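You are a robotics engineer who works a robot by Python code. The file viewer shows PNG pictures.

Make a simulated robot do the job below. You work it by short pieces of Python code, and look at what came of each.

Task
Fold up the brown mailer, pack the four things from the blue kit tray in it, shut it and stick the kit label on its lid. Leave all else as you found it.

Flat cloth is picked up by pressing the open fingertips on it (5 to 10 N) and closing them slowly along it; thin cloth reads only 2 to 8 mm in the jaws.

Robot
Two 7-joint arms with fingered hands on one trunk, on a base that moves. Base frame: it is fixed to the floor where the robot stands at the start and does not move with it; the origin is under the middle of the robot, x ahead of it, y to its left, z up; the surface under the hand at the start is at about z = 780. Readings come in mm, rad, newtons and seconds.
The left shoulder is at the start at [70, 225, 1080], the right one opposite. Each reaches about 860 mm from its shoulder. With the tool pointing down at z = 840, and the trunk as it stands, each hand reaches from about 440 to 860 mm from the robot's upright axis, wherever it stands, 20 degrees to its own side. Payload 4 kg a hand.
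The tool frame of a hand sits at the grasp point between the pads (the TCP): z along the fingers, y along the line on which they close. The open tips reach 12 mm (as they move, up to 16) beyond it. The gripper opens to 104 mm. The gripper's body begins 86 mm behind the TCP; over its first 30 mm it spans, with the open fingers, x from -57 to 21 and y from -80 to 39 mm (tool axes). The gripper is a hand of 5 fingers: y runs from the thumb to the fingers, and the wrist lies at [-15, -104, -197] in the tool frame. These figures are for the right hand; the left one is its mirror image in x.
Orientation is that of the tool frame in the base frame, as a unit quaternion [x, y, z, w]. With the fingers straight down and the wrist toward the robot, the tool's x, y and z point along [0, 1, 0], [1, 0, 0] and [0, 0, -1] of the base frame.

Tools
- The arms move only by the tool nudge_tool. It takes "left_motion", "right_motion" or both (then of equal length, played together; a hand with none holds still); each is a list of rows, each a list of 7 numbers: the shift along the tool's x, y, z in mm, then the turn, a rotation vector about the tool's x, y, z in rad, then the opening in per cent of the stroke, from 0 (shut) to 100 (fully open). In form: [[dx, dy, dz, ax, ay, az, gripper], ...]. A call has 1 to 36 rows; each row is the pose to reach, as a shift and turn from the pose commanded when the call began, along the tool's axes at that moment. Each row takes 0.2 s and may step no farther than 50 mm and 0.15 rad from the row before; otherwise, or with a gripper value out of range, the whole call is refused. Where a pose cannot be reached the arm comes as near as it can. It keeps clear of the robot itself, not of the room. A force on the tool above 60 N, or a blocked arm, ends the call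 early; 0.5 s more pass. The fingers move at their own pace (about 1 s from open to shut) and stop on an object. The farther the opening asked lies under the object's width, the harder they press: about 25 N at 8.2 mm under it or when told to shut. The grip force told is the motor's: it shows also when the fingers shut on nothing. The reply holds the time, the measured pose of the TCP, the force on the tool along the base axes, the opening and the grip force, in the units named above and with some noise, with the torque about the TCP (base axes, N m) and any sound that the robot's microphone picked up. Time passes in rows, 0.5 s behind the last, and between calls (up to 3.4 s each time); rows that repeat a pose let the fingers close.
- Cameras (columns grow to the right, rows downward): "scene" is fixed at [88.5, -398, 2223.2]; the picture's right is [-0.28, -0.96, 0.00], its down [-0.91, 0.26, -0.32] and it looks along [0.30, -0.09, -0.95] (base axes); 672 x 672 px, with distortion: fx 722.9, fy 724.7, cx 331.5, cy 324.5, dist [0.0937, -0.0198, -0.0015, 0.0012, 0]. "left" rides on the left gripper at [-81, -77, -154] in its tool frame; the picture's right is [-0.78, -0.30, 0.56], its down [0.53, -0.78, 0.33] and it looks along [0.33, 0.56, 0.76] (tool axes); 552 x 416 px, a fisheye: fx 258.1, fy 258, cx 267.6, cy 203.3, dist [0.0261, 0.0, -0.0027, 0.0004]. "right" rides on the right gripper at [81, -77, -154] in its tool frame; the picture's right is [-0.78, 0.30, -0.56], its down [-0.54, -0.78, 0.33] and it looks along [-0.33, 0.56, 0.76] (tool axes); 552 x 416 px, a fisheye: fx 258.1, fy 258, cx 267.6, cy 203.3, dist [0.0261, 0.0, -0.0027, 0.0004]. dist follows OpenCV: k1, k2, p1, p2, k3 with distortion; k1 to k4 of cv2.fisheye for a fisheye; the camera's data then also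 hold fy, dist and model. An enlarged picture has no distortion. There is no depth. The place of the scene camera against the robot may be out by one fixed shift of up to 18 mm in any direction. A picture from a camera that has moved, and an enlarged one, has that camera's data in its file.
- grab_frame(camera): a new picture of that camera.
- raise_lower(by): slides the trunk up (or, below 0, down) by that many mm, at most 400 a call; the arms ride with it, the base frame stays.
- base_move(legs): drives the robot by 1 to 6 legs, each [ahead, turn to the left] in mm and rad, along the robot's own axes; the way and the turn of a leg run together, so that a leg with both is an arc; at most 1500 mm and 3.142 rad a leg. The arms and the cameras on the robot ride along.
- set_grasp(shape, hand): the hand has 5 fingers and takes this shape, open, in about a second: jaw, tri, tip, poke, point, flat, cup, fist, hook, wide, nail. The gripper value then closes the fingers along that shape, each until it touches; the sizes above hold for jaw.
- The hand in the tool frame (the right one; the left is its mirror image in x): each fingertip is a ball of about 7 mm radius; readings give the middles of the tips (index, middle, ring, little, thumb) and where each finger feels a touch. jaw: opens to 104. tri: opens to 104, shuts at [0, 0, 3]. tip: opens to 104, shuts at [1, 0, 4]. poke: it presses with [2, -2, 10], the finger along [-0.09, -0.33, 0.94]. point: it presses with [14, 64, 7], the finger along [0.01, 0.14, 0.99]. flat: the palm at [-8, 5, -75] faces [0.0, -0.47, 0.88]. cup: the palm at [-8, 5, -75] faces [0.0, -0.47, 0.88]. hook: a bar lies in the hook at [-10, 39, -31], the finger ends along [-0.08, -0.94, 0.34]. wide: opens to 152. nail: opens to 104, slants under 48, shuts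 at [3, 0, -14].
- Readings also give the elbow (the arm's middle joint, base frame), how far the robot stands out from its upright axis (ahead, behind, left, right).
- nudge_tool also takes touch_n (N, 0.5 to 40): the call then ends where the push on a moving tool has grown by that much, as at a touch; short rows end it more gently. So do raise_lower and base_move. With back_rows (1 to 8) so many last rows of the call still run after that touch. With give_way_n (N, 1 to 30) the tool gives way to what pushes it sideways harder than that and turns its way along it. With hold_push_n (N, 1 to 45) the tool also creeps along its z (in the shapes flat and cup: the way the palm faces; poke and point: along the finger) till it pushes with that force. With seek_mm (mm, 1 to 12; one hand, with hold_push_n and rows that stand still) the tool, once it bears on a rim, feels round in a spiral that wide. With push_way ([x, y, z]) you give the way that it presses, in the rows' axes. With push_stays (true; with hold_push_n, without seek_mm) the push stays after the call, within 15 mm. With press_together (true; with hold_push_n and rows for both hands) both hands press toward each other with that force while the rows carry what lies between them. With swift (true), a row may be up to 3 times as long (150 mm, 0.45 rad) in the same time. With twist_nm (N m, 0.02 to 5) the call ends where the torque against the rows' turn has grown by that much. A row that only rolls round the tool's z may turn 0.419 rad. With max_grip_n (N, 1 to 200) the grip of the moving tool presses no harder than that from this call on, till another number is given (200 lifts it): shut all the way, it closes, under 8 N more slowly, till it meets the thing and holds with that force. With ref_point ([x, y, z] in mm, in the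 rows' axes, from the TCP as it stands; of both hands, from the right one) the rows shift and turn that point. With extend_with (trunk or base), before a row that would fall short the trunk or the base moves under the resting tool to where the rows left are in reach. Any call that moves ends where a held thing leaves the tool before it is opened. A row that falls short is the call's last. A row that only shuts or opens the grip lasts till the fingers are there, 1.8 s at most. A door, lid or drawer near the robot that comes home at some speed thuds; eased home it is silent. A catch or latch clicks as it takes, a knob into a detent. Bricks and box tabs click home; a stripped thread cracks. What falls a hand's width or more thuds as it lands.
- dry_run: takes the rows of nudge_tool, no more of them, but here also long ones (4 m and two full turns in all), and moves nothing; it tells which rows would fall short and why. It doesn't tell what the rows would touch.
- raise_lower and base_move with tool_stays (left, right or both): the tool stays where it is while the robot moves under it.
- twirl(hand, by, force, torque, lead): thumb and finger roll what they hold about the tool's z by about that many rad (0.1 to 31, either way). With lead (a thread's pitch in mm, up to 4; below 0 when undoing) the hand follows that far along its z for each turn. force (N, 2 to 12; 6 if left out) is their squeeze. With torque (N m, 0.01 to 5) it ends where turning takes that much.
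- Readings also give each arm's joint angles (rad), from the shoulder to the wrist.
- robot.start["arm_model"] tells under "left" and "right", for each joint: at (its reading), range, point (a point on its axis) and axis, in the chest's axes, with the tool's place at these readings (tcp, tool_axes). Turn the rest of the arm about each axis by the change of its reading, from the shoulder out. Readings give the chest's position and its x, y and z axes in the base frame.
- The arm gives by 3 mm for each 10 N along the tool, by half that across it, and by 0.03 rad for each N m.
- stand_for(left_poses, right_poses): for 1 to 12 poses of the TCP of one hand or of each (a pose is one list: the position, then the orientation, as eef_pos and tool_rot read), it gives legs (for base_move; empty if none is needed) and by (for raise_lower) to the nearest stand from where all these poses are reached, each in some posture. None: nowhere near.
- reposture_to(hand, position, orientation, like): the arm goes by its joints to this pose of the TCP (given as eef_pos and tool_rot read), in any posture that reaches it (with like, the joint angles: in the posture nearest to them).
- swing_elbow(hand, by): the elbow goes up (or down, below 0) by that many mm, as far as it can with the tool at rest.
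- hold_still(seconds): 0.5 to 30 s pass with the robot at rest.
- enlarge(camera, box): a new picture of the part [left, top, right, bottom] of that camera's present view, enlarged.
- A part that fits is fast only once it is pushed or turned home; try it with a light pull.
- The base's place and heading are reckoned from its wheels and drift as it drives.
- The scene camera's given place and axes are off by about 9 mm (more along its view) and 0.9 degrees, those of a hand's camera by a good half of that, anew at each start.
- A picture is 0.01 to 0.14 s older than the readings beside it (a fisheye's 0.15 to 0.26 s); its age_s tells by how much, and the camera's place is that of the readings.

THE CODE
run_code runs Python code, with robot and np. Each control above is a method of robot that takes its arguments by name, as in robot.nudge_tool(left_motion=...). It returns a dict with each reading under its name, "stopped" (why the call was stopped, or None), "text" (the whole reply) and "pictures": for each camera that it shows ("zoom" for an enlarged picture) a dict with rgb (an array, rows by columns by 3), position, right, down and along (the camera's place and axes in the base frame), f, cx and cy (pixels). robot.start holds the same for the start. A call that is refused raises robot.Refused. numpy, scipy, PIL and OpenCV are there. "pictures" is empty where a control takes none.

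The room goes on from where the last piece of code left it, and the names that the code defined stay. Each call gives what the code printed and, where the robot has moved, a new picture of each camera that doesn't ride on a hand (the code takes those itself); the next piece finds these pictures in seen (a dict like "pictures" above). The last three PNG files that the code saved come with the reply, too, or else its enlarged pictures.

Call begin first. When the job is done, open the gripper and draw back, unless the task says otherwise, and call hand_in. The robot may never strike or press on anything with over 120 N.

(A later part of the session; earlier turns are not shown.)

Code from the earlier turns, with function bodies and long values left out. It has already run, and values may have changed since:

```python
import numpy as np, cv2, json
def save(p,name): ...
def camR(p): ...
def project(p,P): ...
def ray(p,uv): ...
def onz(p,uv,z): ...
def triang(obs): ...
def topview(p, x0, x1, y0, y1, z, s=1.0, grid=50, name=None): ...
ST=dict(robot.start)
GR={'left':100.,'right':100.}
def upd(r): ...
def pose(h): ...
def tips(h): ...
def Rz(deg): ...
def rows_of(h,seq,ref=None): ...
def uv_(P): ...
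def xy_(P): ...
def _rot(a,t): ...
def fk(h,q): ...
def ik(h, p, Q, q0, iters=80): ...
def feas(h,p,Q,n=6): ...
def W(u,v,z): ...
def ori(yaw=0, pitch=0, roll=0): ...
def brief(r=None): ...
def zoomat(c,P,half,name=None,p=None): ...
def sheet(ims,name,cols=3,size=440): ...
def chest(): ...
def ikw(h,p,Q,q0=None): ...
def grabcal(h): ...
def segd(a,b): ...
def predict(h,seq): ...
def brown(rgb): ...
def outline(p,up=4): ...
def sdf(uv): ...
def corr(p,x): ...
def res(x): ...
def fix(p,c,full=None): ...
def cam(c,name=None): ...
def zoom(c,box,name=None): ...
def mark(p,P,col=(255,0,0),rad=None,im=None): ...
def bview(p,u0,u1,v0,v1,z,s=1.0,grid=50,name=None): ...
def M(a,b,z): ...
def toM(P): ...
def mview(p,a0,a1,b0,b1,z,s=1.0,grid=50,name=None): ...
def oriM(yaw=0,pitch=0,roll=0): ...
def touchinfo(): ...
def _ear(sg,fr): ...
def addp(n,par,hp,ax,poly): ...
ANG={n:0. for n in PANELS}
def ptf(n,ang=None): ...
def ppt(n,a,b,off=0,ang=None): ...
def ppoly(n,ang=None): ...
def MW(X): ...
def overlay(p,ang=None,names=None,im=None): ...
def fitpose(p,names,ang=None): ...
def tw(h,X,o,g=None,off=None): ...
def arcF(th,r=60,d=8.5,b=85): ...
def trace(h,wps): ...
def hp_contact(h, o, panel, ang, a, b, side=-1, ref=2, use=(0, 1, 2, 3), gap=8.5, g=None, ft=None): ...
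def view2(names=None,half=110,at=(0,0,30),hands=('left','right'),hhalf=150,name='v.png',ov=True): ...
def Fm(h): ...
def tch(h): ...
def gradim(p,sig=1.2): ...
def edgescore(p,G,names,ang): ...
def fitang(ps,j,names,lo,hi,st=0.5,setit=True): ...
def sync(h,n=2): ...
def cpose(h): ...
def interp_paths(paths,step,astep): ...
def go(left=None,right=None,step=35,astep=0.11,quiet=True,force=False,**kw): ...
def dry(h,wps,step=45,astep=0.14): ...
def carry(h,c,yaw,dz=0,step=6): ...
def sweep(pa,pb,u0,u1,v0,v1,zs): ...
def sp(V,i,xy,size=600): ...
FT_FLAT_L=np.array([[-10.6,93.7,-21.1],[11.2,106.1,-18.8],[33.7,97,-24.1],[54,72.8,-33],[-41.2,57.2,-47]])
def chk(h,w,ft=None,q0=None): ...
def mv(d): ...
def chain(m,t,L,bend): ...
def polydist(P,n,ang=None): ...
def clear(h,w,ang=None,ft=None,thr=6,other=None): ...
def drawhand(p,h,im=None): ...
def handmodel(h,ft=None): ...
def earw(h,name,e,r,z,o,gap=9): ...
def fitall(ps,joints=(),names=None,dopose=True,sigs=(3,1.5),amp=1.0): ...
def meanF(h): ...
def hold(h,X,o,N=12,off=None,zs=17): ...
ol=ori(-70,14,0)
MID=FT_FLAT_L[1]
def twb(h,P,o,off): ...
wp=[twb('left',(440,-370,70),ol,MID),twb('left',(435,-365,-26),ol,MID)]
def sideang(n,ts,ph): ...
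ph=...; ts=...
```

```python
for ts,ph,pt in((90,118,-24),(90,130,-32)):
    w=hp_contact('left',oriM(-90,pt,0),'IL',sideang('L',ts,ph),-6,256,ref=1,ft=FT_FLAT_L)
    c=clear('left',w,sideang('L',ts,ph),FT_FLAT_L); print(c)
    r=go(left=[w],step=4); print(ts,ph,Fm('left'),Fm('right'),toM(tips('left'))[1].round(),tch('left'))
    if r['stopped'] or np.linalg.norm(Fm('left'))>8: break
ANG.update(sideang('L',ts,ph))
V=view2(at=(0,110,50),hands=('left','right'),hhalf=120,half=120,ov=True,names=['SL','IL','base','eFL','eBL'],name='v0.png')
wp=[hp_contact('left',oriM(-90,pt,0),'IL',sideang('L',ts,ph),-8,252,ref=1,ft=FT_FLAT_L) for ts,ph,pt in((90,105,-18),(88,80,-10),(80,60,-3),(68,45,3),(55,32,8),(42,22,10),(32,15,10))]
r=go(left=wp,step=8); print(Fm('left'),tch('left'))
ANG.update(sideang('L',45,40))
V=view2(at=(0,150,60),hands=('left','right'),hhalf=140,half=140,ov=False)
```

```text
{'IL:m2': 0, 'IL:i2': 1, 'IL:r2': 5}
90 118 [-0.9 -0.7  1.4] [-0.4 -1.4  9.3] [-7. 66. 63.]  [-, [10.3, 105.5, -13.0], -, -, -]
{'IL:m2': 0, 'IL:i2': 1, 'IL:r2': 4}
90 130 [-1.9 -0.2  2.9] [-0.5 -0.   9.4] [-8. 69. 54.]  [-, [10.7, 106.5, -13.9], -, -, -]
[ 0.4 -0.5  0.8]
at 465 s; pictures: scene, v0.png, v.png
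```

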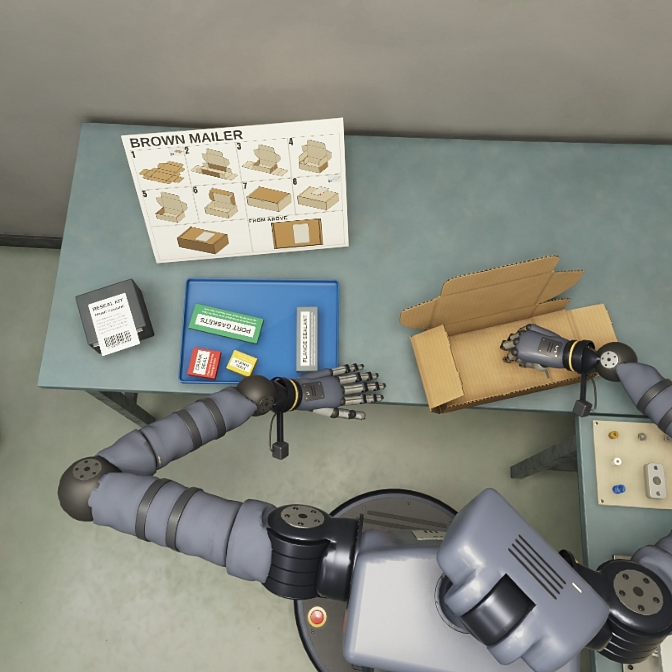

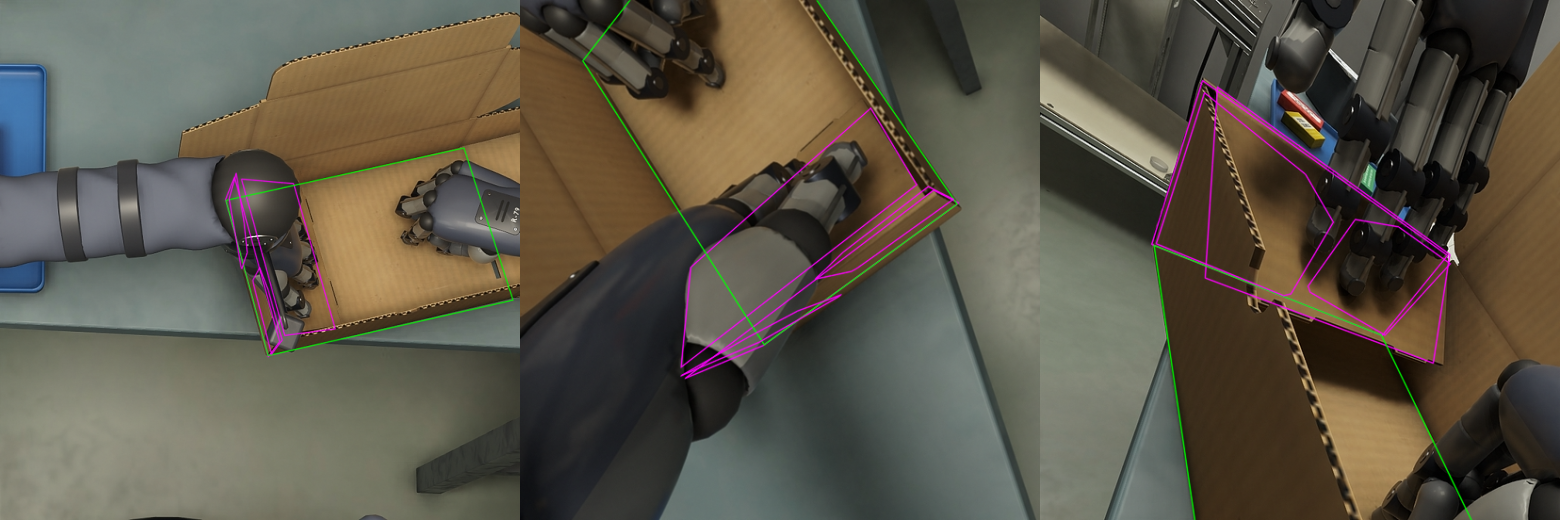

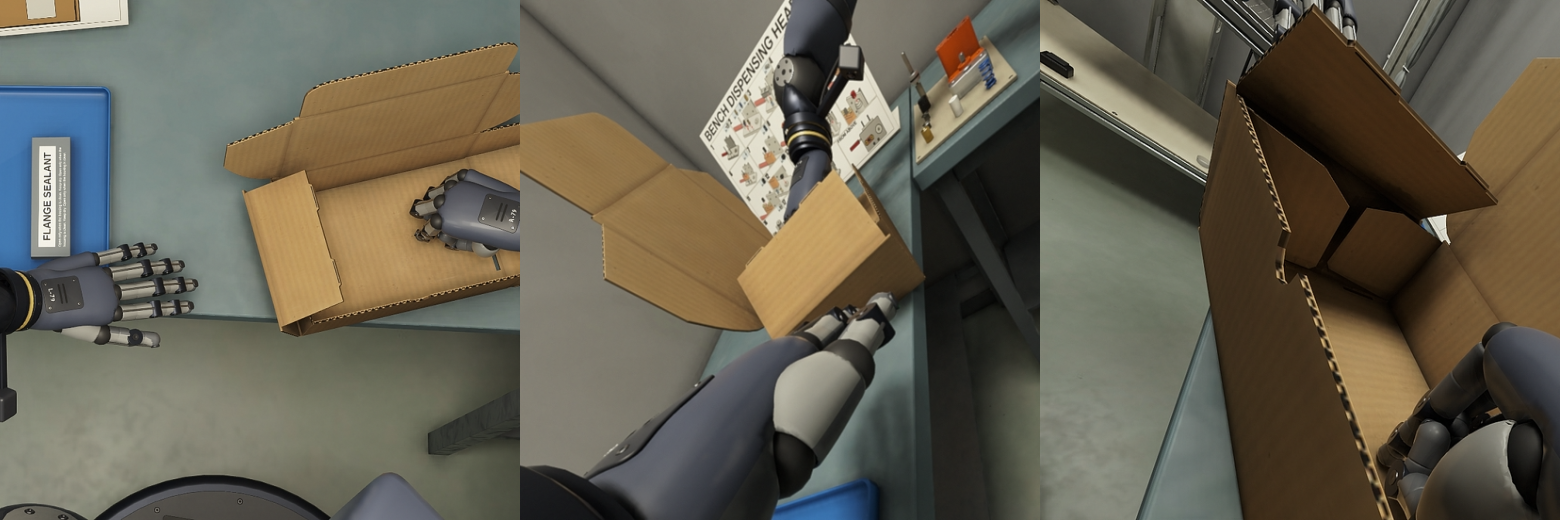

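```python
ANG.update(sideang('L',65,76)); fitall(V,['SL','sL','IL'],names=['SL','IL'],dopose=False,sigs=(5,2))
sheet([overlay(p,names=['SL','IL']) for p in V],'v.png',3,520)
def jawft(h,g):
    t=g/100; ft=np.array([[6,7,4],[-11,7,4],[-27,8,0],[-42,10,-12],[0,-8,3.]])*(1-t)+t*np.array([[6,59,3],[-11,59,4],[-28,60,0],[-43,57,-19],[0,-60,2.]])
    if h=='left': ft[:,0]*=-1
    return ft
def jaww(h,F,T,a,yawoff=0):
    # F,T: (|b|,z) of finger and thumb tip centres
    s=1 if h=='left' else -1; F=np.array(F,float);T=np.array(T,float); d=np.linalg.norm(F-T)
    g=np.clip((d-15)/104*100,0,100); pt=np.degrees(np.arctan2(F[1]-T[1],T[0]-F[0])); o=oriM(-90*s+yawoff,pt,0)
    mid=(F+T)/2; return (MW([a,s*mid[0],mid[1]])-o.apply([0,0,3.3]),o,float(g)),pt
def roll_states(n,ts0,ph0):
    out=[]
    for ts,ph,r,zt,tg in((ts0,ph0,52,42,22),(ts0+6,ph0+6,52,44,14),(84,95,54,46,10),(90,110,55,46,8.5),(90,125,55,44,8.5),(90,140,54,40,8.5),(90,155,52,36,8.5),(90,168,50,32,8.5),(90,180,48,30,8.5)):
        A=dict(ANG); A.update(sideang(n,ts,ph)); s=1 if n=='L' else -1
        gp=22 if not out else 8.5
        F=ppt('I'+n,0,s*(202+r),-gp,A); T=ppt('S'+n,0,s*(120.5+zt),-tg,A)
        out.append((ts,ph,(abs(F[1]),F[2]),(abs(T[1]),T[2])))
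    return out
RS=roll_states('L',ANG['SL'],ANG['sL']+ANG['IL']); q=None
for ts,ph,F,T in RS:
    w,pt=jaww('left',F,T,-8); q,e,pts=ikw('left',w[0],w[1],q)
    print(round(ts),round(ph),np.round(F),np.round(T),'g',round(w[2]),'pt',round(pt),round(e,3),pts[5].round(),clear('left',w,sideang('L',ts,ph),jawft('left',w[2])))
```

```text
pose [ 592.  -639.8] 15.44 {'SL': 66.4, 'sL': -20.5, 'IL': 91.8}
66 71 [126. 127.] [157.  31.] g 83 pt 72 0.0 [ 502. -286.  822.] {'table:wrist': 0}
72 77 [101. 112.] [147.  39.] g 69 pt 58 0.0 [ 506. -301.  875.] {'IL:m2': -1, 'IL:i2': 0, 'IL:r2': 3}
84 95 [71. 90.] [135.  46.] g 61 pt 34 0.0 [ 518. -346.  955.] {'IL:m2': -1, 'IL:i2': 0, 'SL:t2': 2, 'IL:r2': 3}
90 110 [61. 69.] [129.  47.] g 54 pt 18 0.0 [ 530. -391.  997.] {'IL:m2': -1, 'SL:t2': 0, 'IL:i2': 0, 'IL:r2': 3, 'eFL:t2': 4, 'SL:t1': 4, 'sL:t2': 5, 'sL:t1': 5}
90 125 [65. 55.] [129.  45.] g 48 pt 9 0.0 [ 537. -416. 1013.] {'IL:i2': -1, 'IL:m2': -1, 'SL:t2': 0, 'SL:t1': 1, 'sL:t2': 2, 'sL:t1': 2, 'IL:r2': 3, 'eFL:t2': 4}
90 140 [74. 43.] [129.  41.] g 39 pt 2 0.05 [ 552. -428. 1014.] {'SL:t2': -1, 'SL:t1': -1, 'sL:t1': -1, 'IL:i2': -1, 'IL:m2': -1, 'sL:t2': 2, 'IL:r2': 2, 'eFL:t2': 3, 'eFL:t1': 4, 'IL:t1': 5}
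90 155 [85. 34.] [129.  37.] g 28 pt -4 0.114 [ 568. -433. 1012.] {'SL:t1': -3, 'sL:t1': -3, 'SL:t2': -2, 'IL:i2': -1, 'IL:m2': -1, 'eFL:t2': 2, 'eFL:t1': 2, 'IL:r2': 2, 'IL:t1': 3, 'sL:t2': 5}
90 168 [96. 30.] [129.  33.] g 18 pt -5 0.136 [ 573. -432. 1009.] {'SL:t2': -2, 'SL:t1': -2, 'sL:t1': -1, 'IL:i2': -1, 'IL:m2': -1, 'IL:r2': 1, 'eFL:t2': 2, 'eFL:t1': 2, 'IL:t1': 4}
90 180 [106.  28.] [129.  31.] g 8 pt -6 0.151 [ 576. -429. 1007.] {'SL:t1': -1, 'SL:t2': -1, 'IL:i2': -1, 'IL:m2': -1, 'sL:t1': 0, 'IL:r2': 1, 'eFL:i2': 2, 'eFL:t1': 3, 'eFL:t2': 3, 'IL:l2': 4, 'eFL:m2': 5, 'SL:i2': 5, 'SL:m2': 5, 'IL:t1': 5, 'IL:t2': 5, 'SL:t0': 6, 'sL:t0': 6}
at 465 s; pictures: v.png
```

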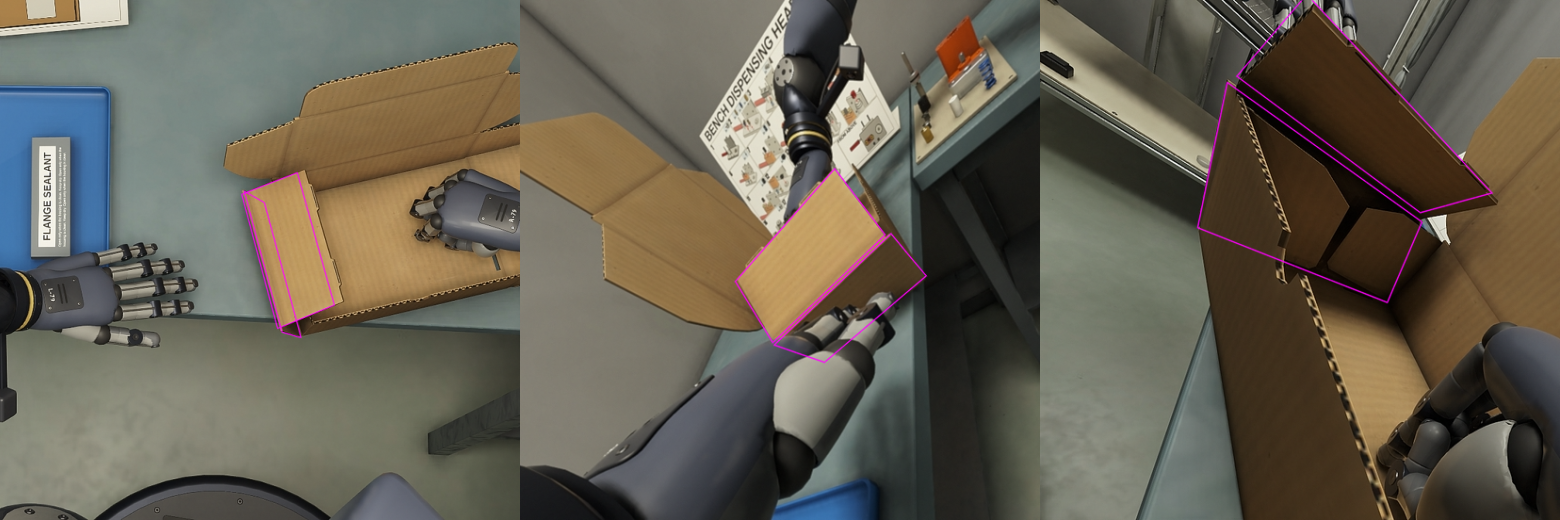

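```python
print(ST['left_joint angles'])
ANG.update(sideang('L',66,72))
r=go(left=[tw('left',(-10,270,130),oriM(-90,10,0),off=MID)],step=20)
upd(robot.set_grasp(shape='jaw',hand='left')); GR['left']=100; sync('left'); print(ST['left_joint angles'])
def jaww2(h,F,pt,d,a,yawoff=0):
    s=1 if h=='left' else -1; F=np.array(F,float); T=F+d*np.array([np.cos(np.radians(pt)),-np.sin(np.radians(pt))])
    return jaww(h,F,T,a,yawoff)[0]
def rollplan(h,n,a=-8):
    RS=roll_states(n,ANG['S'+n],ANG['s'+n]+ANG['I'+n]); out=[]
    for i,(ts,ph,F,T) in enumerate(RS):
        w,pt=jaww(h,F,T,a)
        if i==0: w=jaww2(h,F,42,105,a)
        elif i==1: w=jaww2(h,F,42,92,a)
        elif i==2: w=jaww2(h,F,32,80,a)
        elif pt<4: w=jaww2(h,F,4,(T[0]-F[0])/np.cos(np.radians(4)),a)
        out.append((ts,ph,w))
    return out
RP=rollplan('left','L')
for q in(ST['left_joint angles'],[0.8,1.0,-1.2,2.0,1.0,-0.6,0]):
  for ts,ph,w in RP:
    q,e,pts=ikw('left',w[0],w[1],q)
    print(round(ts),round(ph),'g',round(w[2]),q,round(e,3),pts[3].round(),{k:v for k,v in clear('left',w,sideang('L',ts,ph),jawft('left',w[2])).items() if v<1})
dry('left',[w for _,_,w in RP])
```

```text
[0.531, 1.44, -1.136, 2.201, 1.698, -0.464, -0.805]
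[0.555, 1.665, -1.089, 2.274, 2.073, -0.494, -1.084]
66 72 g 87 [ 0.39  1.03 -0.94  2.05  2.29 -0.3  -1.44] 0.002 [ 321.  -26. 1009.] {}
72 78 g 74 [ 0.48  0.94 -1.05  2.    2.21 -0.25 -1.38] 0.0 [343. -45. 996.] {'IL:m2': -1, 'IL:i2': 0}
84 95 g 62 [ 1.29  0.85 -1.95  2.    2.02  0.12 -0.86] 0.001 [ 454.  -80. 1104.] {'IL:m2': -1, 'IL:i2': 0}
90 110 g 54 [ 1.74  0.54 -2.41  1.99  2.49  0.26 -0.93] 0.001 [ 513. -165. 1210.] {'IL:m2': -1, 'SL:t2': 0, 'IL:i2': 0}
90 125 g 48 [ 1.88  0.35 -2.54  1.97  2.68  0.23 -0.91] 0.001 [ 522. -222. 1255.] {'IL:i2': -1, 'IL:m2': -1, 'SL:t2': 0}
90 140 g 39 [ 1.87  0.32 -2.54  1.93  2.84  0.17 -1.05] 0.024 [ 524. -232. 1255.] {'IL:i2': -1, 'IL:m2': -1, 'SL:t2': 0, 'SL:t1': 0}
90 155 g 28 [ 1.85  0.34 -2.54  1.93  2.84  0.18 -1.08] 0.024 [ 525. -226. 1246.] {'IL:i2': -1, 'IL:m2': -1, 'SL:t2': 0}
90 168 g 18 [ 1.84  0.36 -2.54  1.93  2.84  0.18 -1.1 ] 0.024 [ 525. -220. 1242.] {'IL:i2': -1, 'IL:m2': -1, 'SL:t2': 0}
90 180 g 8 [ 1.83  0.38 -2.54  1.94  2.84  0.18 -1.12] 0.026 [ 524. -214. 1240.] {'SL:t2': 0, 'IL:i2': 0, 'IL:m2': 0, 'IL:r2': 0}
66 72 g 87 [ 1.27  1.07 -2.01  2.05  0.97  0.34  0.08] 0.0 [ 404.  -29. 1116.] {}
72 78 g 74 [ 1.18  0.98 -1.92  2.    1.07  0.29 -0.02] 0.0 [ 420.  -48. 1094.] {'IL:m2': -1, 'IL:i2': 0}
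84 95 g 62 [ 0.96  0.89 -1.55  2.    1.15 -0.13 -0.13] 0.001 [ 419.  -68. 1048.] {'IL:m2': -1, 'IL:i2': 0}
90 110 g 54 [ 0.89  0.77 -1.35  1.99  1.04 -0.56 -0.01] 0.0 [ 430.  -98. 1022.] {'IL:m2': -1, 'SL:t2': 0, 'IL:i2': 0}
90 125 g 48 [ 0.96  0.7  -1.37  1.97  1.03 -0.76  0.06] 0.0 [ 449. -118. 1026.] {'IL:i2': -1, 'IL:m2': -1, 'SL:t2': 0}
90 140 g 39 [ 0.98  0.67 -1.39  1.94  1.03 -0.84  0.07] 0.0 [ 457. -127. 1028.] {'IL:i2': -1, 'IL:m2': -1, 'SL:t2': 0, 'SL:t1': 0}
90 155 g 28 [ 0.97  0.68 -1.4   1.94  1.02 -0.82  0.06] 0.0 [ 453. -123. 1026.] {'IL:i2': -1, 'IL:m2': -1, 'SL:t2': 0}
90 168 g 18 [ 0.96  0.7  -1.4   1.95  1.02 -0.81  0.05] 0.0 [ 449. -119. 1026.] {'IL:i2': -1, 'IL:m2': -1, 'SL:t2': 0}
90 180 g 8 [ 0.96  0.71 -1.4   1.96  1.03 -0.8   0.05] 0.0 [ 447. -114. 1027.] {'SL:t2': 0, 'IL:i2': 0, 'IL:m2': 0, 'IL:r2': 0}
every row is in reach
at 469 s; pictures: scene
```

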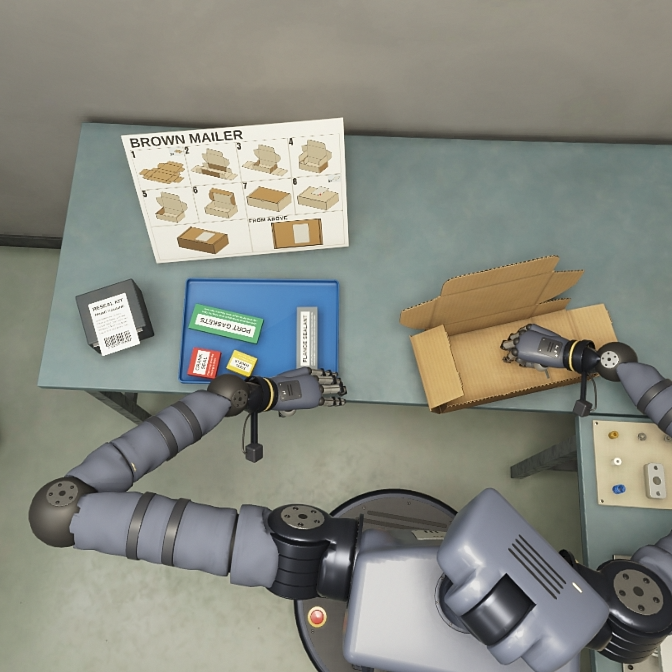

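```python
w0=RP[0][2]
r=go(left=[(w0[0]+mv([0,25,15]),w0[1],w0[2]),w0],step=15)
for ts,ph,w in RP[1:7]:
    r=go(left=[w],step=4,astep=0.04); print(round(ts),round(ph),Fm('left'),Fm('right'),'op',ST['left_opening'],'gf',ST['left_gripper_force'],toM(tips('left'))[[1,4]].round().tolist(),tch('left'),ST['left_joint angles'])
    if r['stopped'] or np.linalg.norm(Fm('left'))>9: break
ANG.update(sideang('L',ts,ph))
V=view2(at=(0,110,40),hands=('left','right'),hhalf=120,half=120,ov=False)
```

```text
72 78 [-0.5  0.4 -0.3] [-1.5 -1.2  9.5] op 74.4 gf 0.0 [[3.0, 102.0, 109.0], [-8.0, 168.0, 49.0]]  [0.538, 0.962, -1.119, 2.002, 2.314, -0.215, -1.459]
84 95 [-0.2 -0.3  1.3] [-0.5 -0.3  8.8] op 60.4 gf 0.0 [[4.0, 74.0, 88.0], [-7.0, 136.0, 50.0]]  [-, [11.1, 38.4, 11.8], -, -, -] [1.234, 0.867, -1.881, 1.997, 2.283, 0.082, -1.147]
90 110 [-0.6  0.1  0.5] [-1.2 -0.5  9.4] op 56.2 gf 0.0 [[4.0, 61.0, 68.0], [-7.0, 129.0, 47.0]]  [-, [10.7, 35.4, 10.9], -, -, -] [1.703, 0.574, -2.36, 1.988, 2.634, 0.23, -1.117]
90 125 [-0.3  0.6  1.7] [-0.3 -0.4  8.7] op 46.4 gf 1.4 [[4.0, 67.0, 56.0], [-7.0, 128.0, 47.0]]  [[-5.7, 25.8, 9.0], [13.6, 28.4, 10.7], -, -, [-0.5, -24.1, 4.0]] [1.871, 0.372, -2.522, 1.969, 2.754, 0.222, -1.005]
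PLAN WARN left ik err 0.026 col dist 1000000000 [ 1.87  0.33 -2.54  1.93  2.84  0.16 -1.05]
Traceback (most recent call last):
  File "code78", line 5, in <module>
    r=go(left=[w],step=4,astep=0.04); print(round(ts),round(ph),Fm('left'),Fm('right'),'op',ST['left_opening'],'gf',ST['left_gripper_force'],toM(tips('left'))[[1,4]].round().tolist(),tch('left'),ST['left_joint angles'])
  File "code41", line 37, in go
    if not force: raise RuntimeError('plan')
                  ^^^^^^^^^^^^^^^^^^^^^^^^^^
RuntimeError: plan
at 482 s; pictures: scene
```

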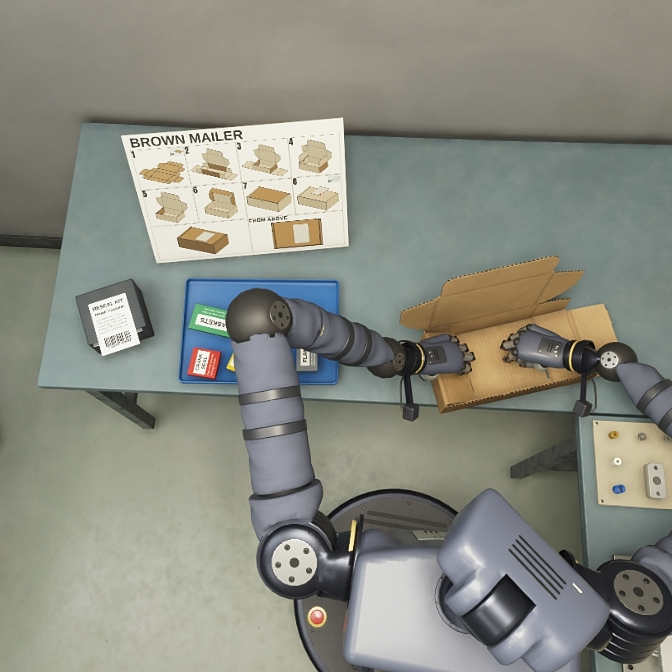

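```python
RS=roll_states('L',66,72)
def endw(h,i,pt,a=-8,sq=0):
    ts,ph,F,T=RS[i]; return jaww2(h,(F[0]+sq/2,F[1]+3),pt,(T[0]-F[0]-sq)/np.cos(np.radians(pt)),a)
for i in(5,6,7):
    w=endw('left',i,8); print({k:v for k,v in clear('left',w,sideang('L',*RS[i][:2]),jawft('left',w[2])).items() if v<1})
    r=go(left=[w],step=3,astep=0.04); print(RS[i][:2],Fm('left'),Fm('right'),'op',ST['left_opening'],'gf',ST['left_gripper_force'],toM(tips('left'))[[1,4]].round().tolist(),tch('left'))
    if r['stopped'] or np.linalg.norm(Fm('left'))>9: break
V=view2(at=(0,110,30),hands=('left','right'),hhalf=100,half=100,ov=False)
```

```text
{'SL:t2': 0}
(90, 140) [-1.   0.7  2.5] [-0.5  0.1  8.9] op 41.2 gf 5.5 [[5.0, 72.0, 47.0], [-6.0, 128.0, 41.0]]  [[-6.1, 23.2, 6.5], -, [26.5, 19.4, 4.5], -, [-0.3, -20.5, 2.7]]
{'SL:t2': 0}
(90, 155) [-0.3  7.6  6.8] [ 0.9 -1.3  7.6] op 27.7 gf 7.3 [[4.0, 90.0, 38.0], [-7.0, 126.0, 34.0]]  [[-6.0, 11.8, 4.8], -, -, -, [0.3, -11.9, 2.2]]
at 485 s; pictures: scene, v.png
```

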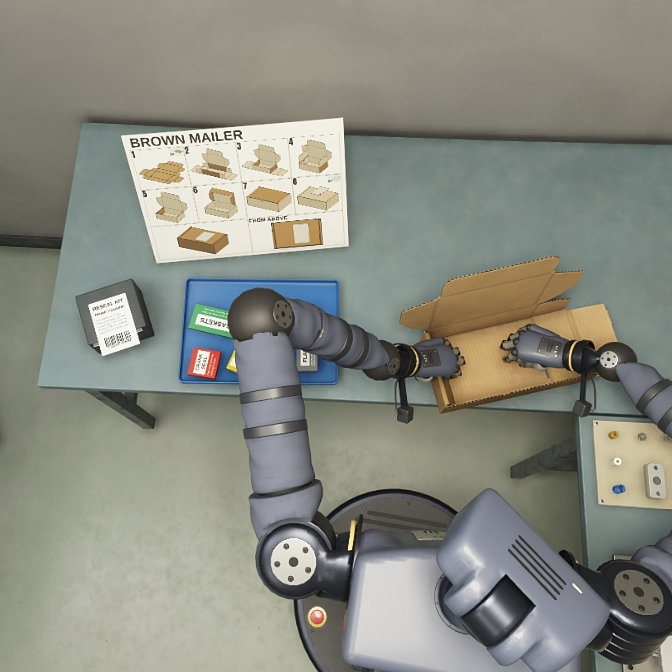

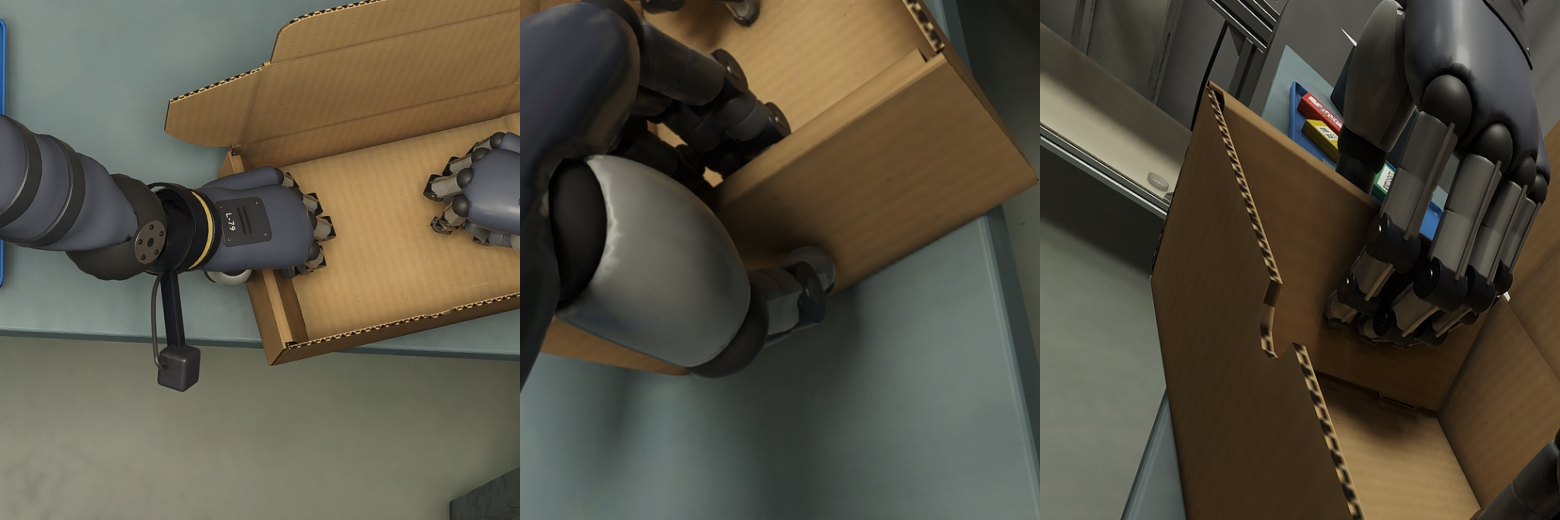

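```python
p0,q0=cpose('left'); g0=GR['left']; print(g0)
r=go(left=[(p0+mv([0,2.5,1.5]),q0,g0)],step=2); print(meanF('left'),ST['left_gripper_force'])
p1=cpose('left')[0]
for g in(21,15,10,6):
    dp=(g0-g)*0.52
    r=go(left=[(p1+q0.apply([0,-dp,0]),q0,g)],step=2); print(g,Fm('left'),Fm('right'),'op',ST['left_opening'],'gf',ST['left_gripper_force'],toM(tips('left'))[[1,4]].round().tolist(),tch('left'))
    if r['stopped'] or np.linalg.norm(Fm('left'))>12: break
print(r['text'][-400:])
V=view2(at=(0,110,20),hands=('left','right'),hhalf=80,half=100,ov=False)
```

```text
28.336849979857437
[0.9 0.3 1.7] 1.7
21 [ 0.6 -1.7 -0.8] [-1.3  0.1 10.1] op 24.1 gf 10.5 [[4.0, 94.0, 38.0], [-7.0, 127.0, 34.0]]  [[-6.3, 13.0, 5.1], [10.9, 13.4, 4.2], [28.3, 13.2, 0.5], -, [0.1, -9.9, 1.7]]
15 [-0.2 -3.6  0.9] [-0.3  0.1  9.5] op 20.4 gf 17.0 [[4.0, 96.0, 39.0], [-7.0, 129.0, 35.0]]  [[-4.9, 13.0, 4.7], [11.4, 12.9, 4.3], [26.9, 11.0, 0.9], [42.6, 9.6, -11.5], [-0.2, -8.7, 2.4]]
10 [ 0.  -6.5  2.7] [-0.3  1.6  8.9] op 18.7 gf 24.8 [[3.0, 99.0, 39.0], [-8.0, 130.0, 36.0]]  [[-7.3, 13.9, 5.0], [11.8, 13.3, 4.1], [28.2, 11.8, 1.4], [42.9, 10.3, -11.5], [0.4, -9.3, 2.8]]
6 [-0.2 -8.3  1.4] [0.1 3.2 9. ] op 18.8 gf 25.1 [[4.0, 100.0, 39.0], [-7.0, 131.0, 36.0]]  [[-7.1, 12.9, 5.0], [11.1, 12.5, 4.0], [27.1, 12.4, 1.2], [42.9, 10.3, -10.6], [0.3, -8.2, 2.2]]
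66, -1.531, 1.567, 2.196, -0.576, -1.255]
right_elbow: [-8.2, -1046.1, 1060.3]
left joints allow a turn about the tool's z of: [3.316, 0.0]
trunk travel left (down, up): [-672.0, 268.0]
robot x, y, heading: [-53.0, -511.9, -0.438]
stands out: [569.0, 270.0, 417.0, 533.0]
chest position: [-54.8, -514.3, 1178.2]
chest axes: [[0.905, -0.4255, 0.0007], [0.4255, 0.905, 0.0005], [-0.0009, -0.0002, 1.0]]
at 490 s; pictures: scene, v.png
```

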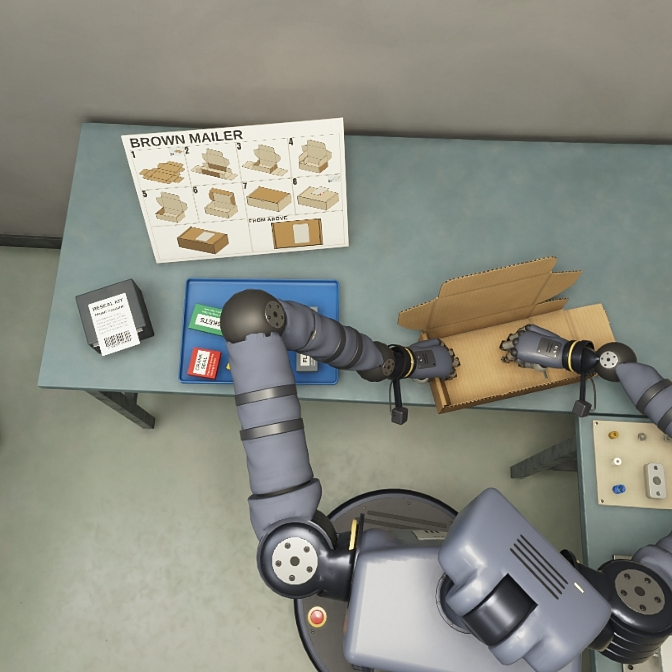

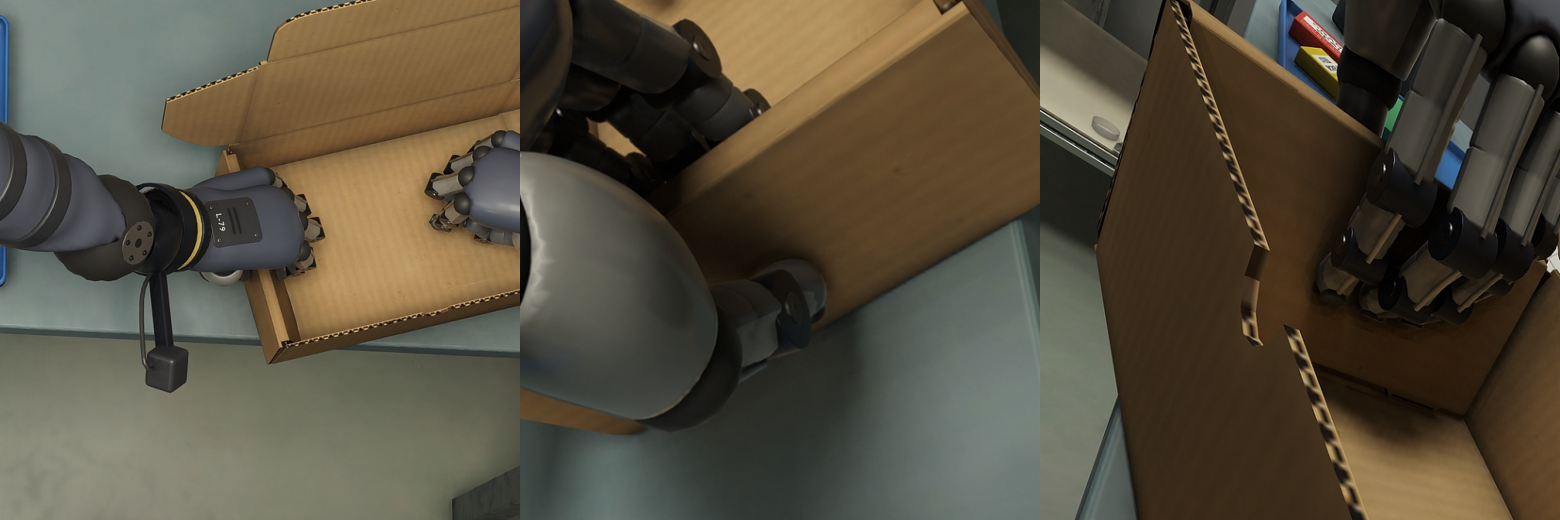

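```python
p0,q0=cpose('left')
r=go(left=[(p0+mv([0,-2.5,0]),q0,GR['left'])],step=2); print(meanF('left'),ST['left_opening'],ST['left_gripper_force'])
a=zoomat('right',M(41,105,3),35); b=zoomat('right',M(-75,118,72),35); c=zoomat('scene',M(-50,115,70),30); d=zoomat('left',M(-72,118,72),45)
sheet([a,b,c,d],'v.png',2,600)
```

```text
[-0.9 -3.3  3.5] 18.8 25.5
at 491 s; pictures: scene, v.png
```

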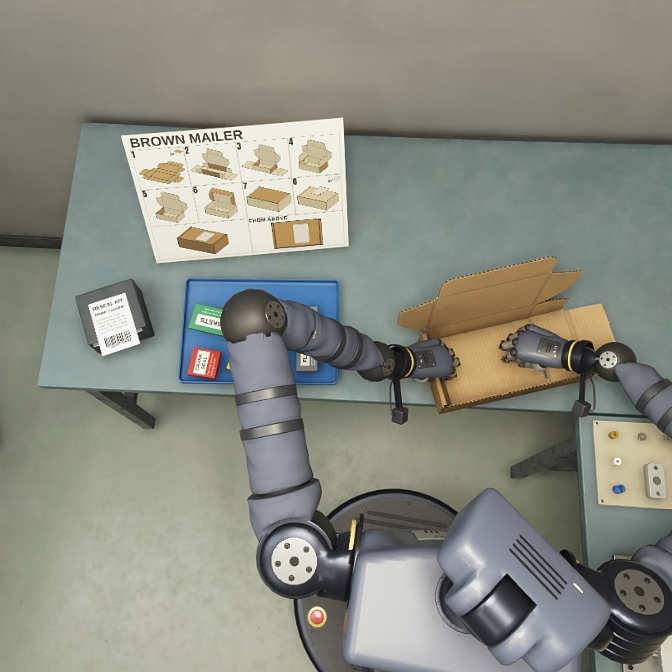

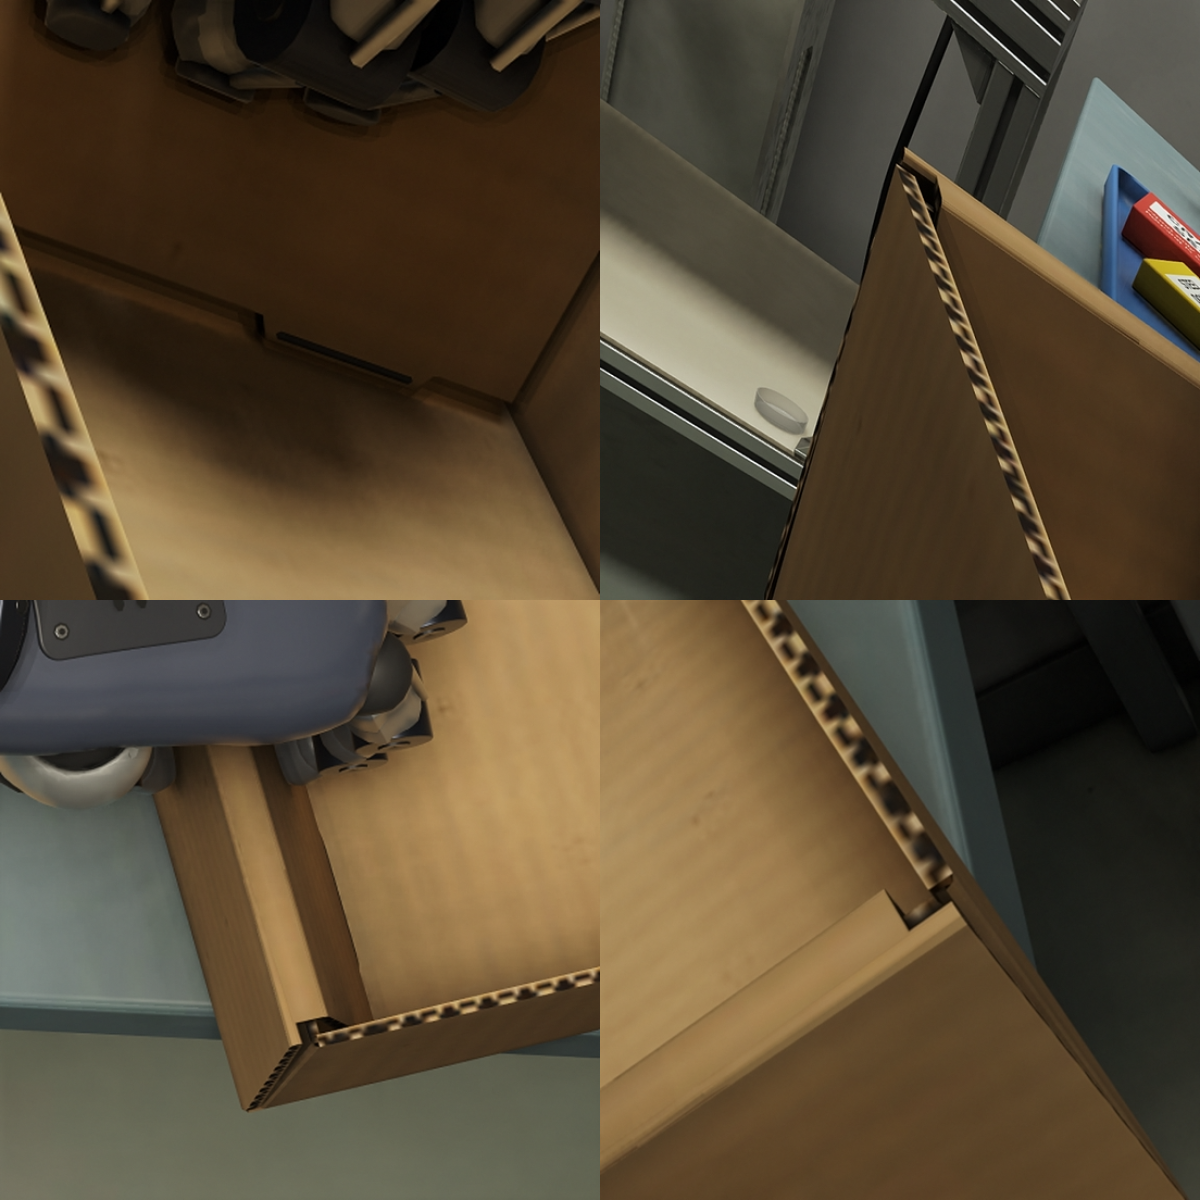

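```python
def tipw(h,T,pt,g,a=-8):
    # thumb tip centre at T=(|b|,z)
    s=1 if h=='left' else -1; o=oriM(-90*s,pt,0); return (MW([a,s*T[0],T[1]])-o.apply(jawft(h,g)[4]),o,g)
print(toM(tips('left')).round(1))
V=view2(at=(0,60,40),hands=('right',),hhalf=150,half=150,ov=False); ANG.update(sideang('L',90,165)); fitall(V[:1],[],names=['base','F','B','lid','T','SR','IR','eFR','eBR','wL','wR'])
print(toM(tips('left')).round(1))
r=go(left=[tipw('left',(131.5,35),8,27)],step=2); print(meanF('left'),ST['left_opening'],ST['left_gripper_force'])
r=go(left=[tipw('left',(131.5,22),8,31)],step=2,touch_n=6); print(meanF('left'),ST['left_opening'],ST['left_gripper_force'],tch('left'),toM(tips('left'))[[1,4]].round(1))
for g,pt in((22,9),(16,11),(11,13),(6,15),(2,16)):
    op=ST['left_opening']/1.04
    w=tipw('left',(130,22),pt,max(g,min(op,g+8)-2)); 
    r=go(left=[(w[0],w[1],g)],step=2); print(g,meanF('left'),'op',ST['left_opening'],'gf',ST['left_gripper_force'],toM(tips('left'))[[1,4]].round().tolist(),tch('left'))
    if r['stopped'] or np.linalg.norm(Fm('left'))>12: break
a=zoomat('right',M(41,105,3),35); c=zoomat('scene',M(-50,115,70),30); sheet([a,c],'v.png',2,600)
```

```text
[[-15.  100.8  36.9]
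 [  3.9  99.5  38.7]
 [ 20.  101.   41.3]
 [ 36.2 104.6  53.5]
 [ -6.8 130.2  35.5]]
pose [ 591.9 -631.7] 15.81 {}
[[-16.6  93.   36.9]
 [  2.3  91.6  38.7]
 [ 18.4  93.   41.3]
 [ 34.7  96.4  53.5]
 [ -8.1 122.4  35.5]]
[-1.  -1.2  0.3] 29.3 0.1
[-0.1 -0.7  0.9] 33.1 0.0  [-, [10.9, 17.6, 5.3], -, -, -] [[  0.5  85.   25.7]
 [ -8.3 131.6  21.4]]
22 [ 0.7 -1.8 -0.3] op 25.6 gf 11.9 [[3.0, 88.0, 28.0], [-8.0, 124.0, 23.0]]  [[-5.7, 15.1, 3.8], [11.0, 14.9, 3.7], [27.2, 13.9, 0.7], [42.2, 12.1, -11.1], [-0.3, -11.0, 2.0]]
16 [-0.2 -6.1  0.4] op 21.2 gf 13.8 [[4.0, 90.0, 28.0], [-7.0, 123.0, 24.0]]  [[-6.3, 14.2, 3.2], [11.2, 13.7, 3.4], [28.2, 13.2, -0.1], [43.1, 11.5, -12.8], [1.0, -8.8, 2.9]]
11 [-0.5 -5.  -0. ] op 17.2 gf 18.1 [[2.0, 97.0, 30.0], [-10.0, 125.0, 25.0]]  [[-6.0, 11.2, 2.2], [10.3, 11.2, 3.1], [28.0, 11.5, 0.5], [41.7, 11.8, -13.4], [-1.2, -6.3, 2.2]]
6 [-0.  -3.4  0.2] op 10.0 gf 13.4 [[4.0, 106.0, 28.0], [-7.0, 125.0, 24.0]]  [[-6.3, 6.7, 3.3], [9.8, 6.5, 2.3], [27.8, 8.1, -1.0], [41.9, 9.4, -12.5], [0.2, -3.5, 3.5]]
2 [-0.5 -5.  -0.3] op 8.5 gf 20.8 [[2.0, 106.0, 27.0], [-9.0, 125.0, 24.0]]  [[-5.0, 7.5, 3.0], [10.7, 7.0, 2.3], [28.2, 8.1, -1.0], [41.9, 11.0, -14.3], [-0.2, -3.2, 2.1]]
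at 501 s; pictures: scene, v.png
```

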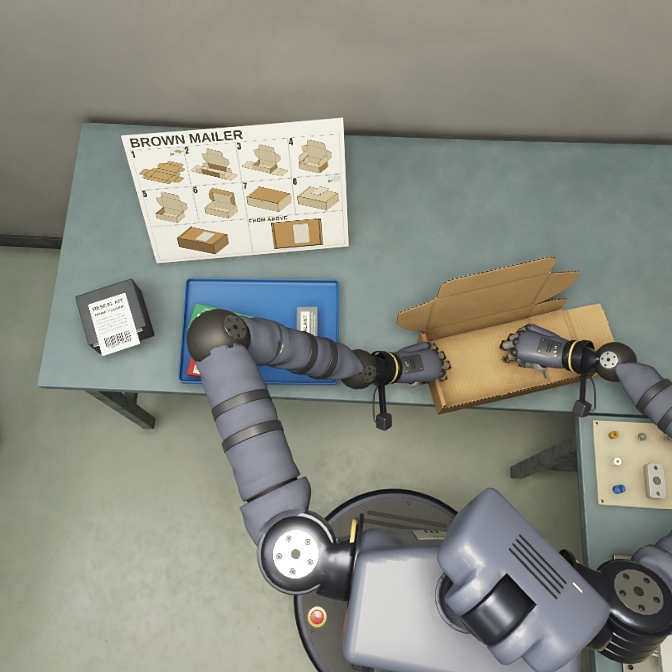

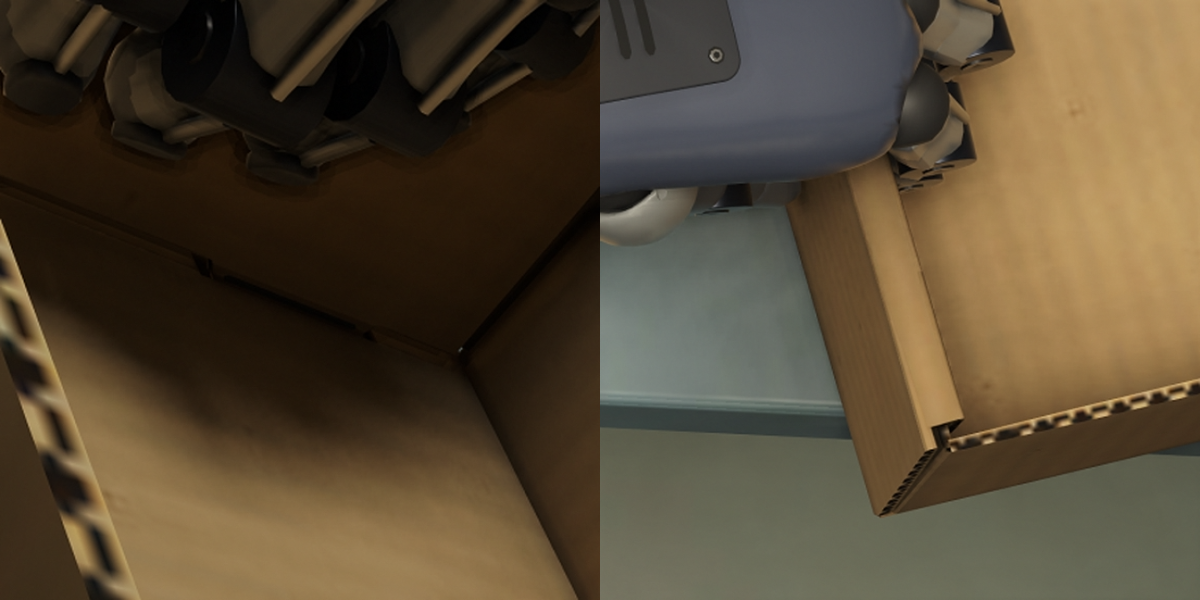

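```python
w=tipw('left',(127.5,22),8,7)
r=go(left=[(w[0],w[1],1)],step=2,astep=0.03); print([l for l in r['text'].split('\n') if not l.startswith(('left_','right_','chest','robot','stands','trunk'))]); print(meanF('left'),ST['left_opening'],ST['left_gripper_force'])
p0,q0=cpose('left')
r=go(left=[(p0,q0,8),(p0,q0,16),(p0,q0,25),(p0,q0,32)]); print(meanF('left'),ST['left_opening'],tch('left'))
a=zoomat('right',M(41,110,3),30)
r=go(left=[(p0+[0,0,85],q0,32)],step=12); 
ANG.update(sideang('L',90,180))
V=view2(at=(0,100,40),hands=('left','right'),hhalf=110,half=110,ov=False); save(a,'a.png')
```

```text
['time_s: 502.8', "left joints allow a turn about the tool's z of: [3.316, -0.175]"]
[-2.8 -1.2  2.2] 6.9 24.8
  | heard: click, click
  | heard: click, click
[ 0.3 -0.  -0.2] 31.8
at 508 s; pictures: scene, v.png, a.png
```

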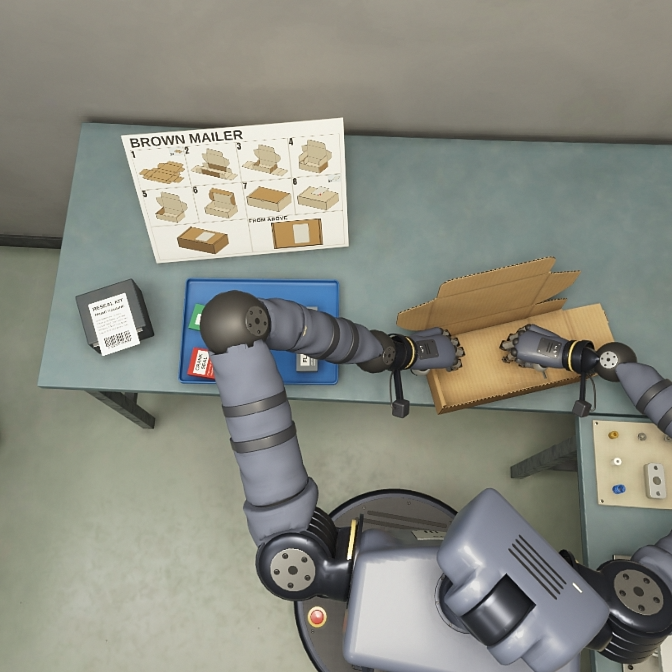

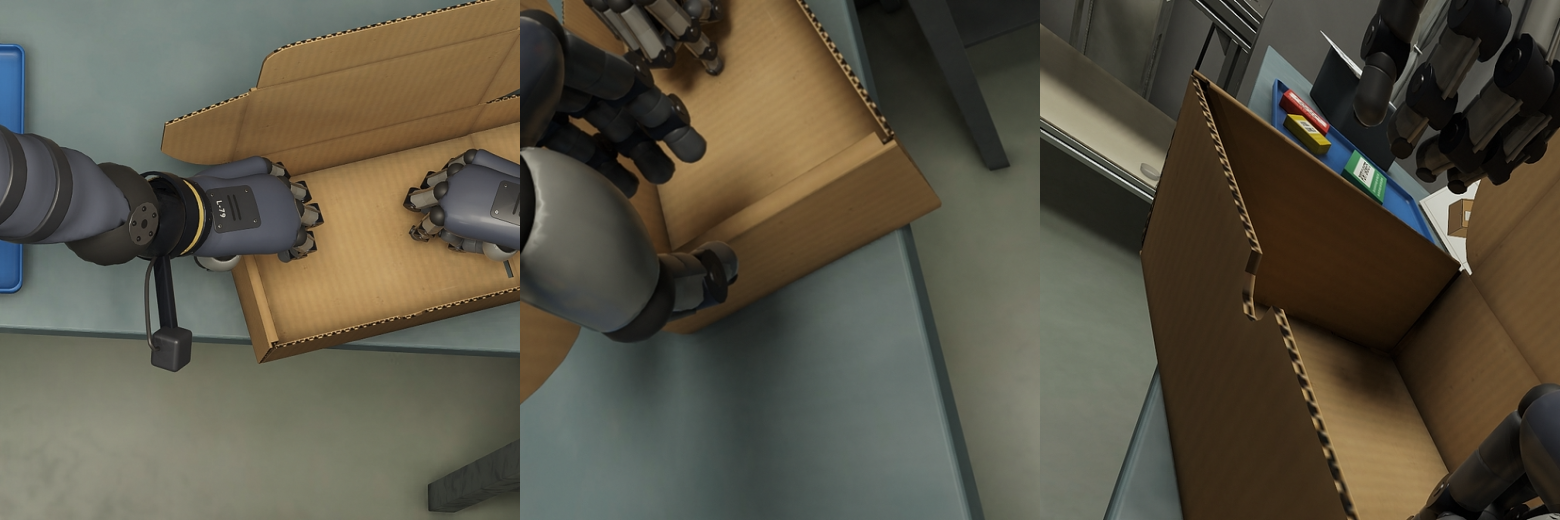

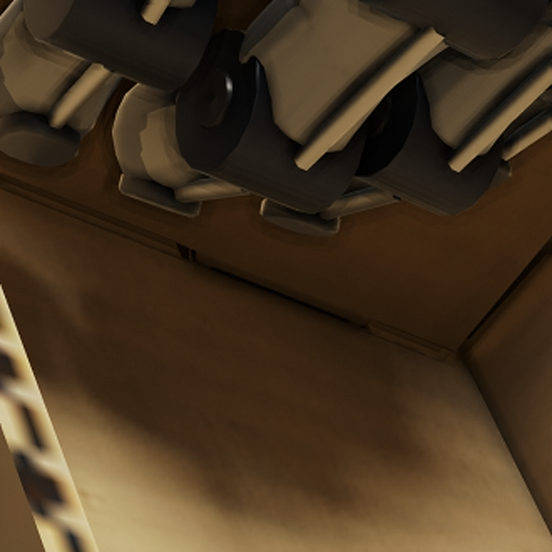

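```python
p0,q0=cpose('right')
r=go(right=[(p0+[0,0,60],q0,0),tw('right',(-40,-130,150),oriM(40,10,0))],step=15)
r=go(left=[(W(580,-380,960),ori(-60,5,0),32)],step=20)
q,e,pts=ikw('left',W(580,-380,960),ori(-60,5,0),[1.1,1.0,-1.4,2.1,1.1,-0.9,0.3]); print(ST['left_joint angles'],q,e)
r=upd(robot.reposture_to(hand='left',position=list(W(580,-380,960)),orientation=list(ori(-60,5,0).as_quat()),like=list(q))); brief(r); sync('left')
V=view2(at=(0,30,40),hands=('left','right'),hhalf=170,half=170,ov=False); fitall(V,['F','B','lid'])
sheet([overlay(p) for p in V],'v.png',3,520)
```

```text
PLAN WARN left ik err 0.18 col dist 1000000000 [ 2.31  1.03 -2.54  2.2   1.63 -0.39  0.08]
Traceback (most recent call last):
  File "code84", line 4, in <module>
    r=go(left=[(W(580,-380,960),ori(-60,5,0),32)],step=20)
  File "code41", line 37, in go
    if not force: raise RuntimeError('plan')
                  ^^^^^^^^^^^^^^^^^^^^^^^^^^
RuntimeError: plan
at 511 s; pictures: scene
```

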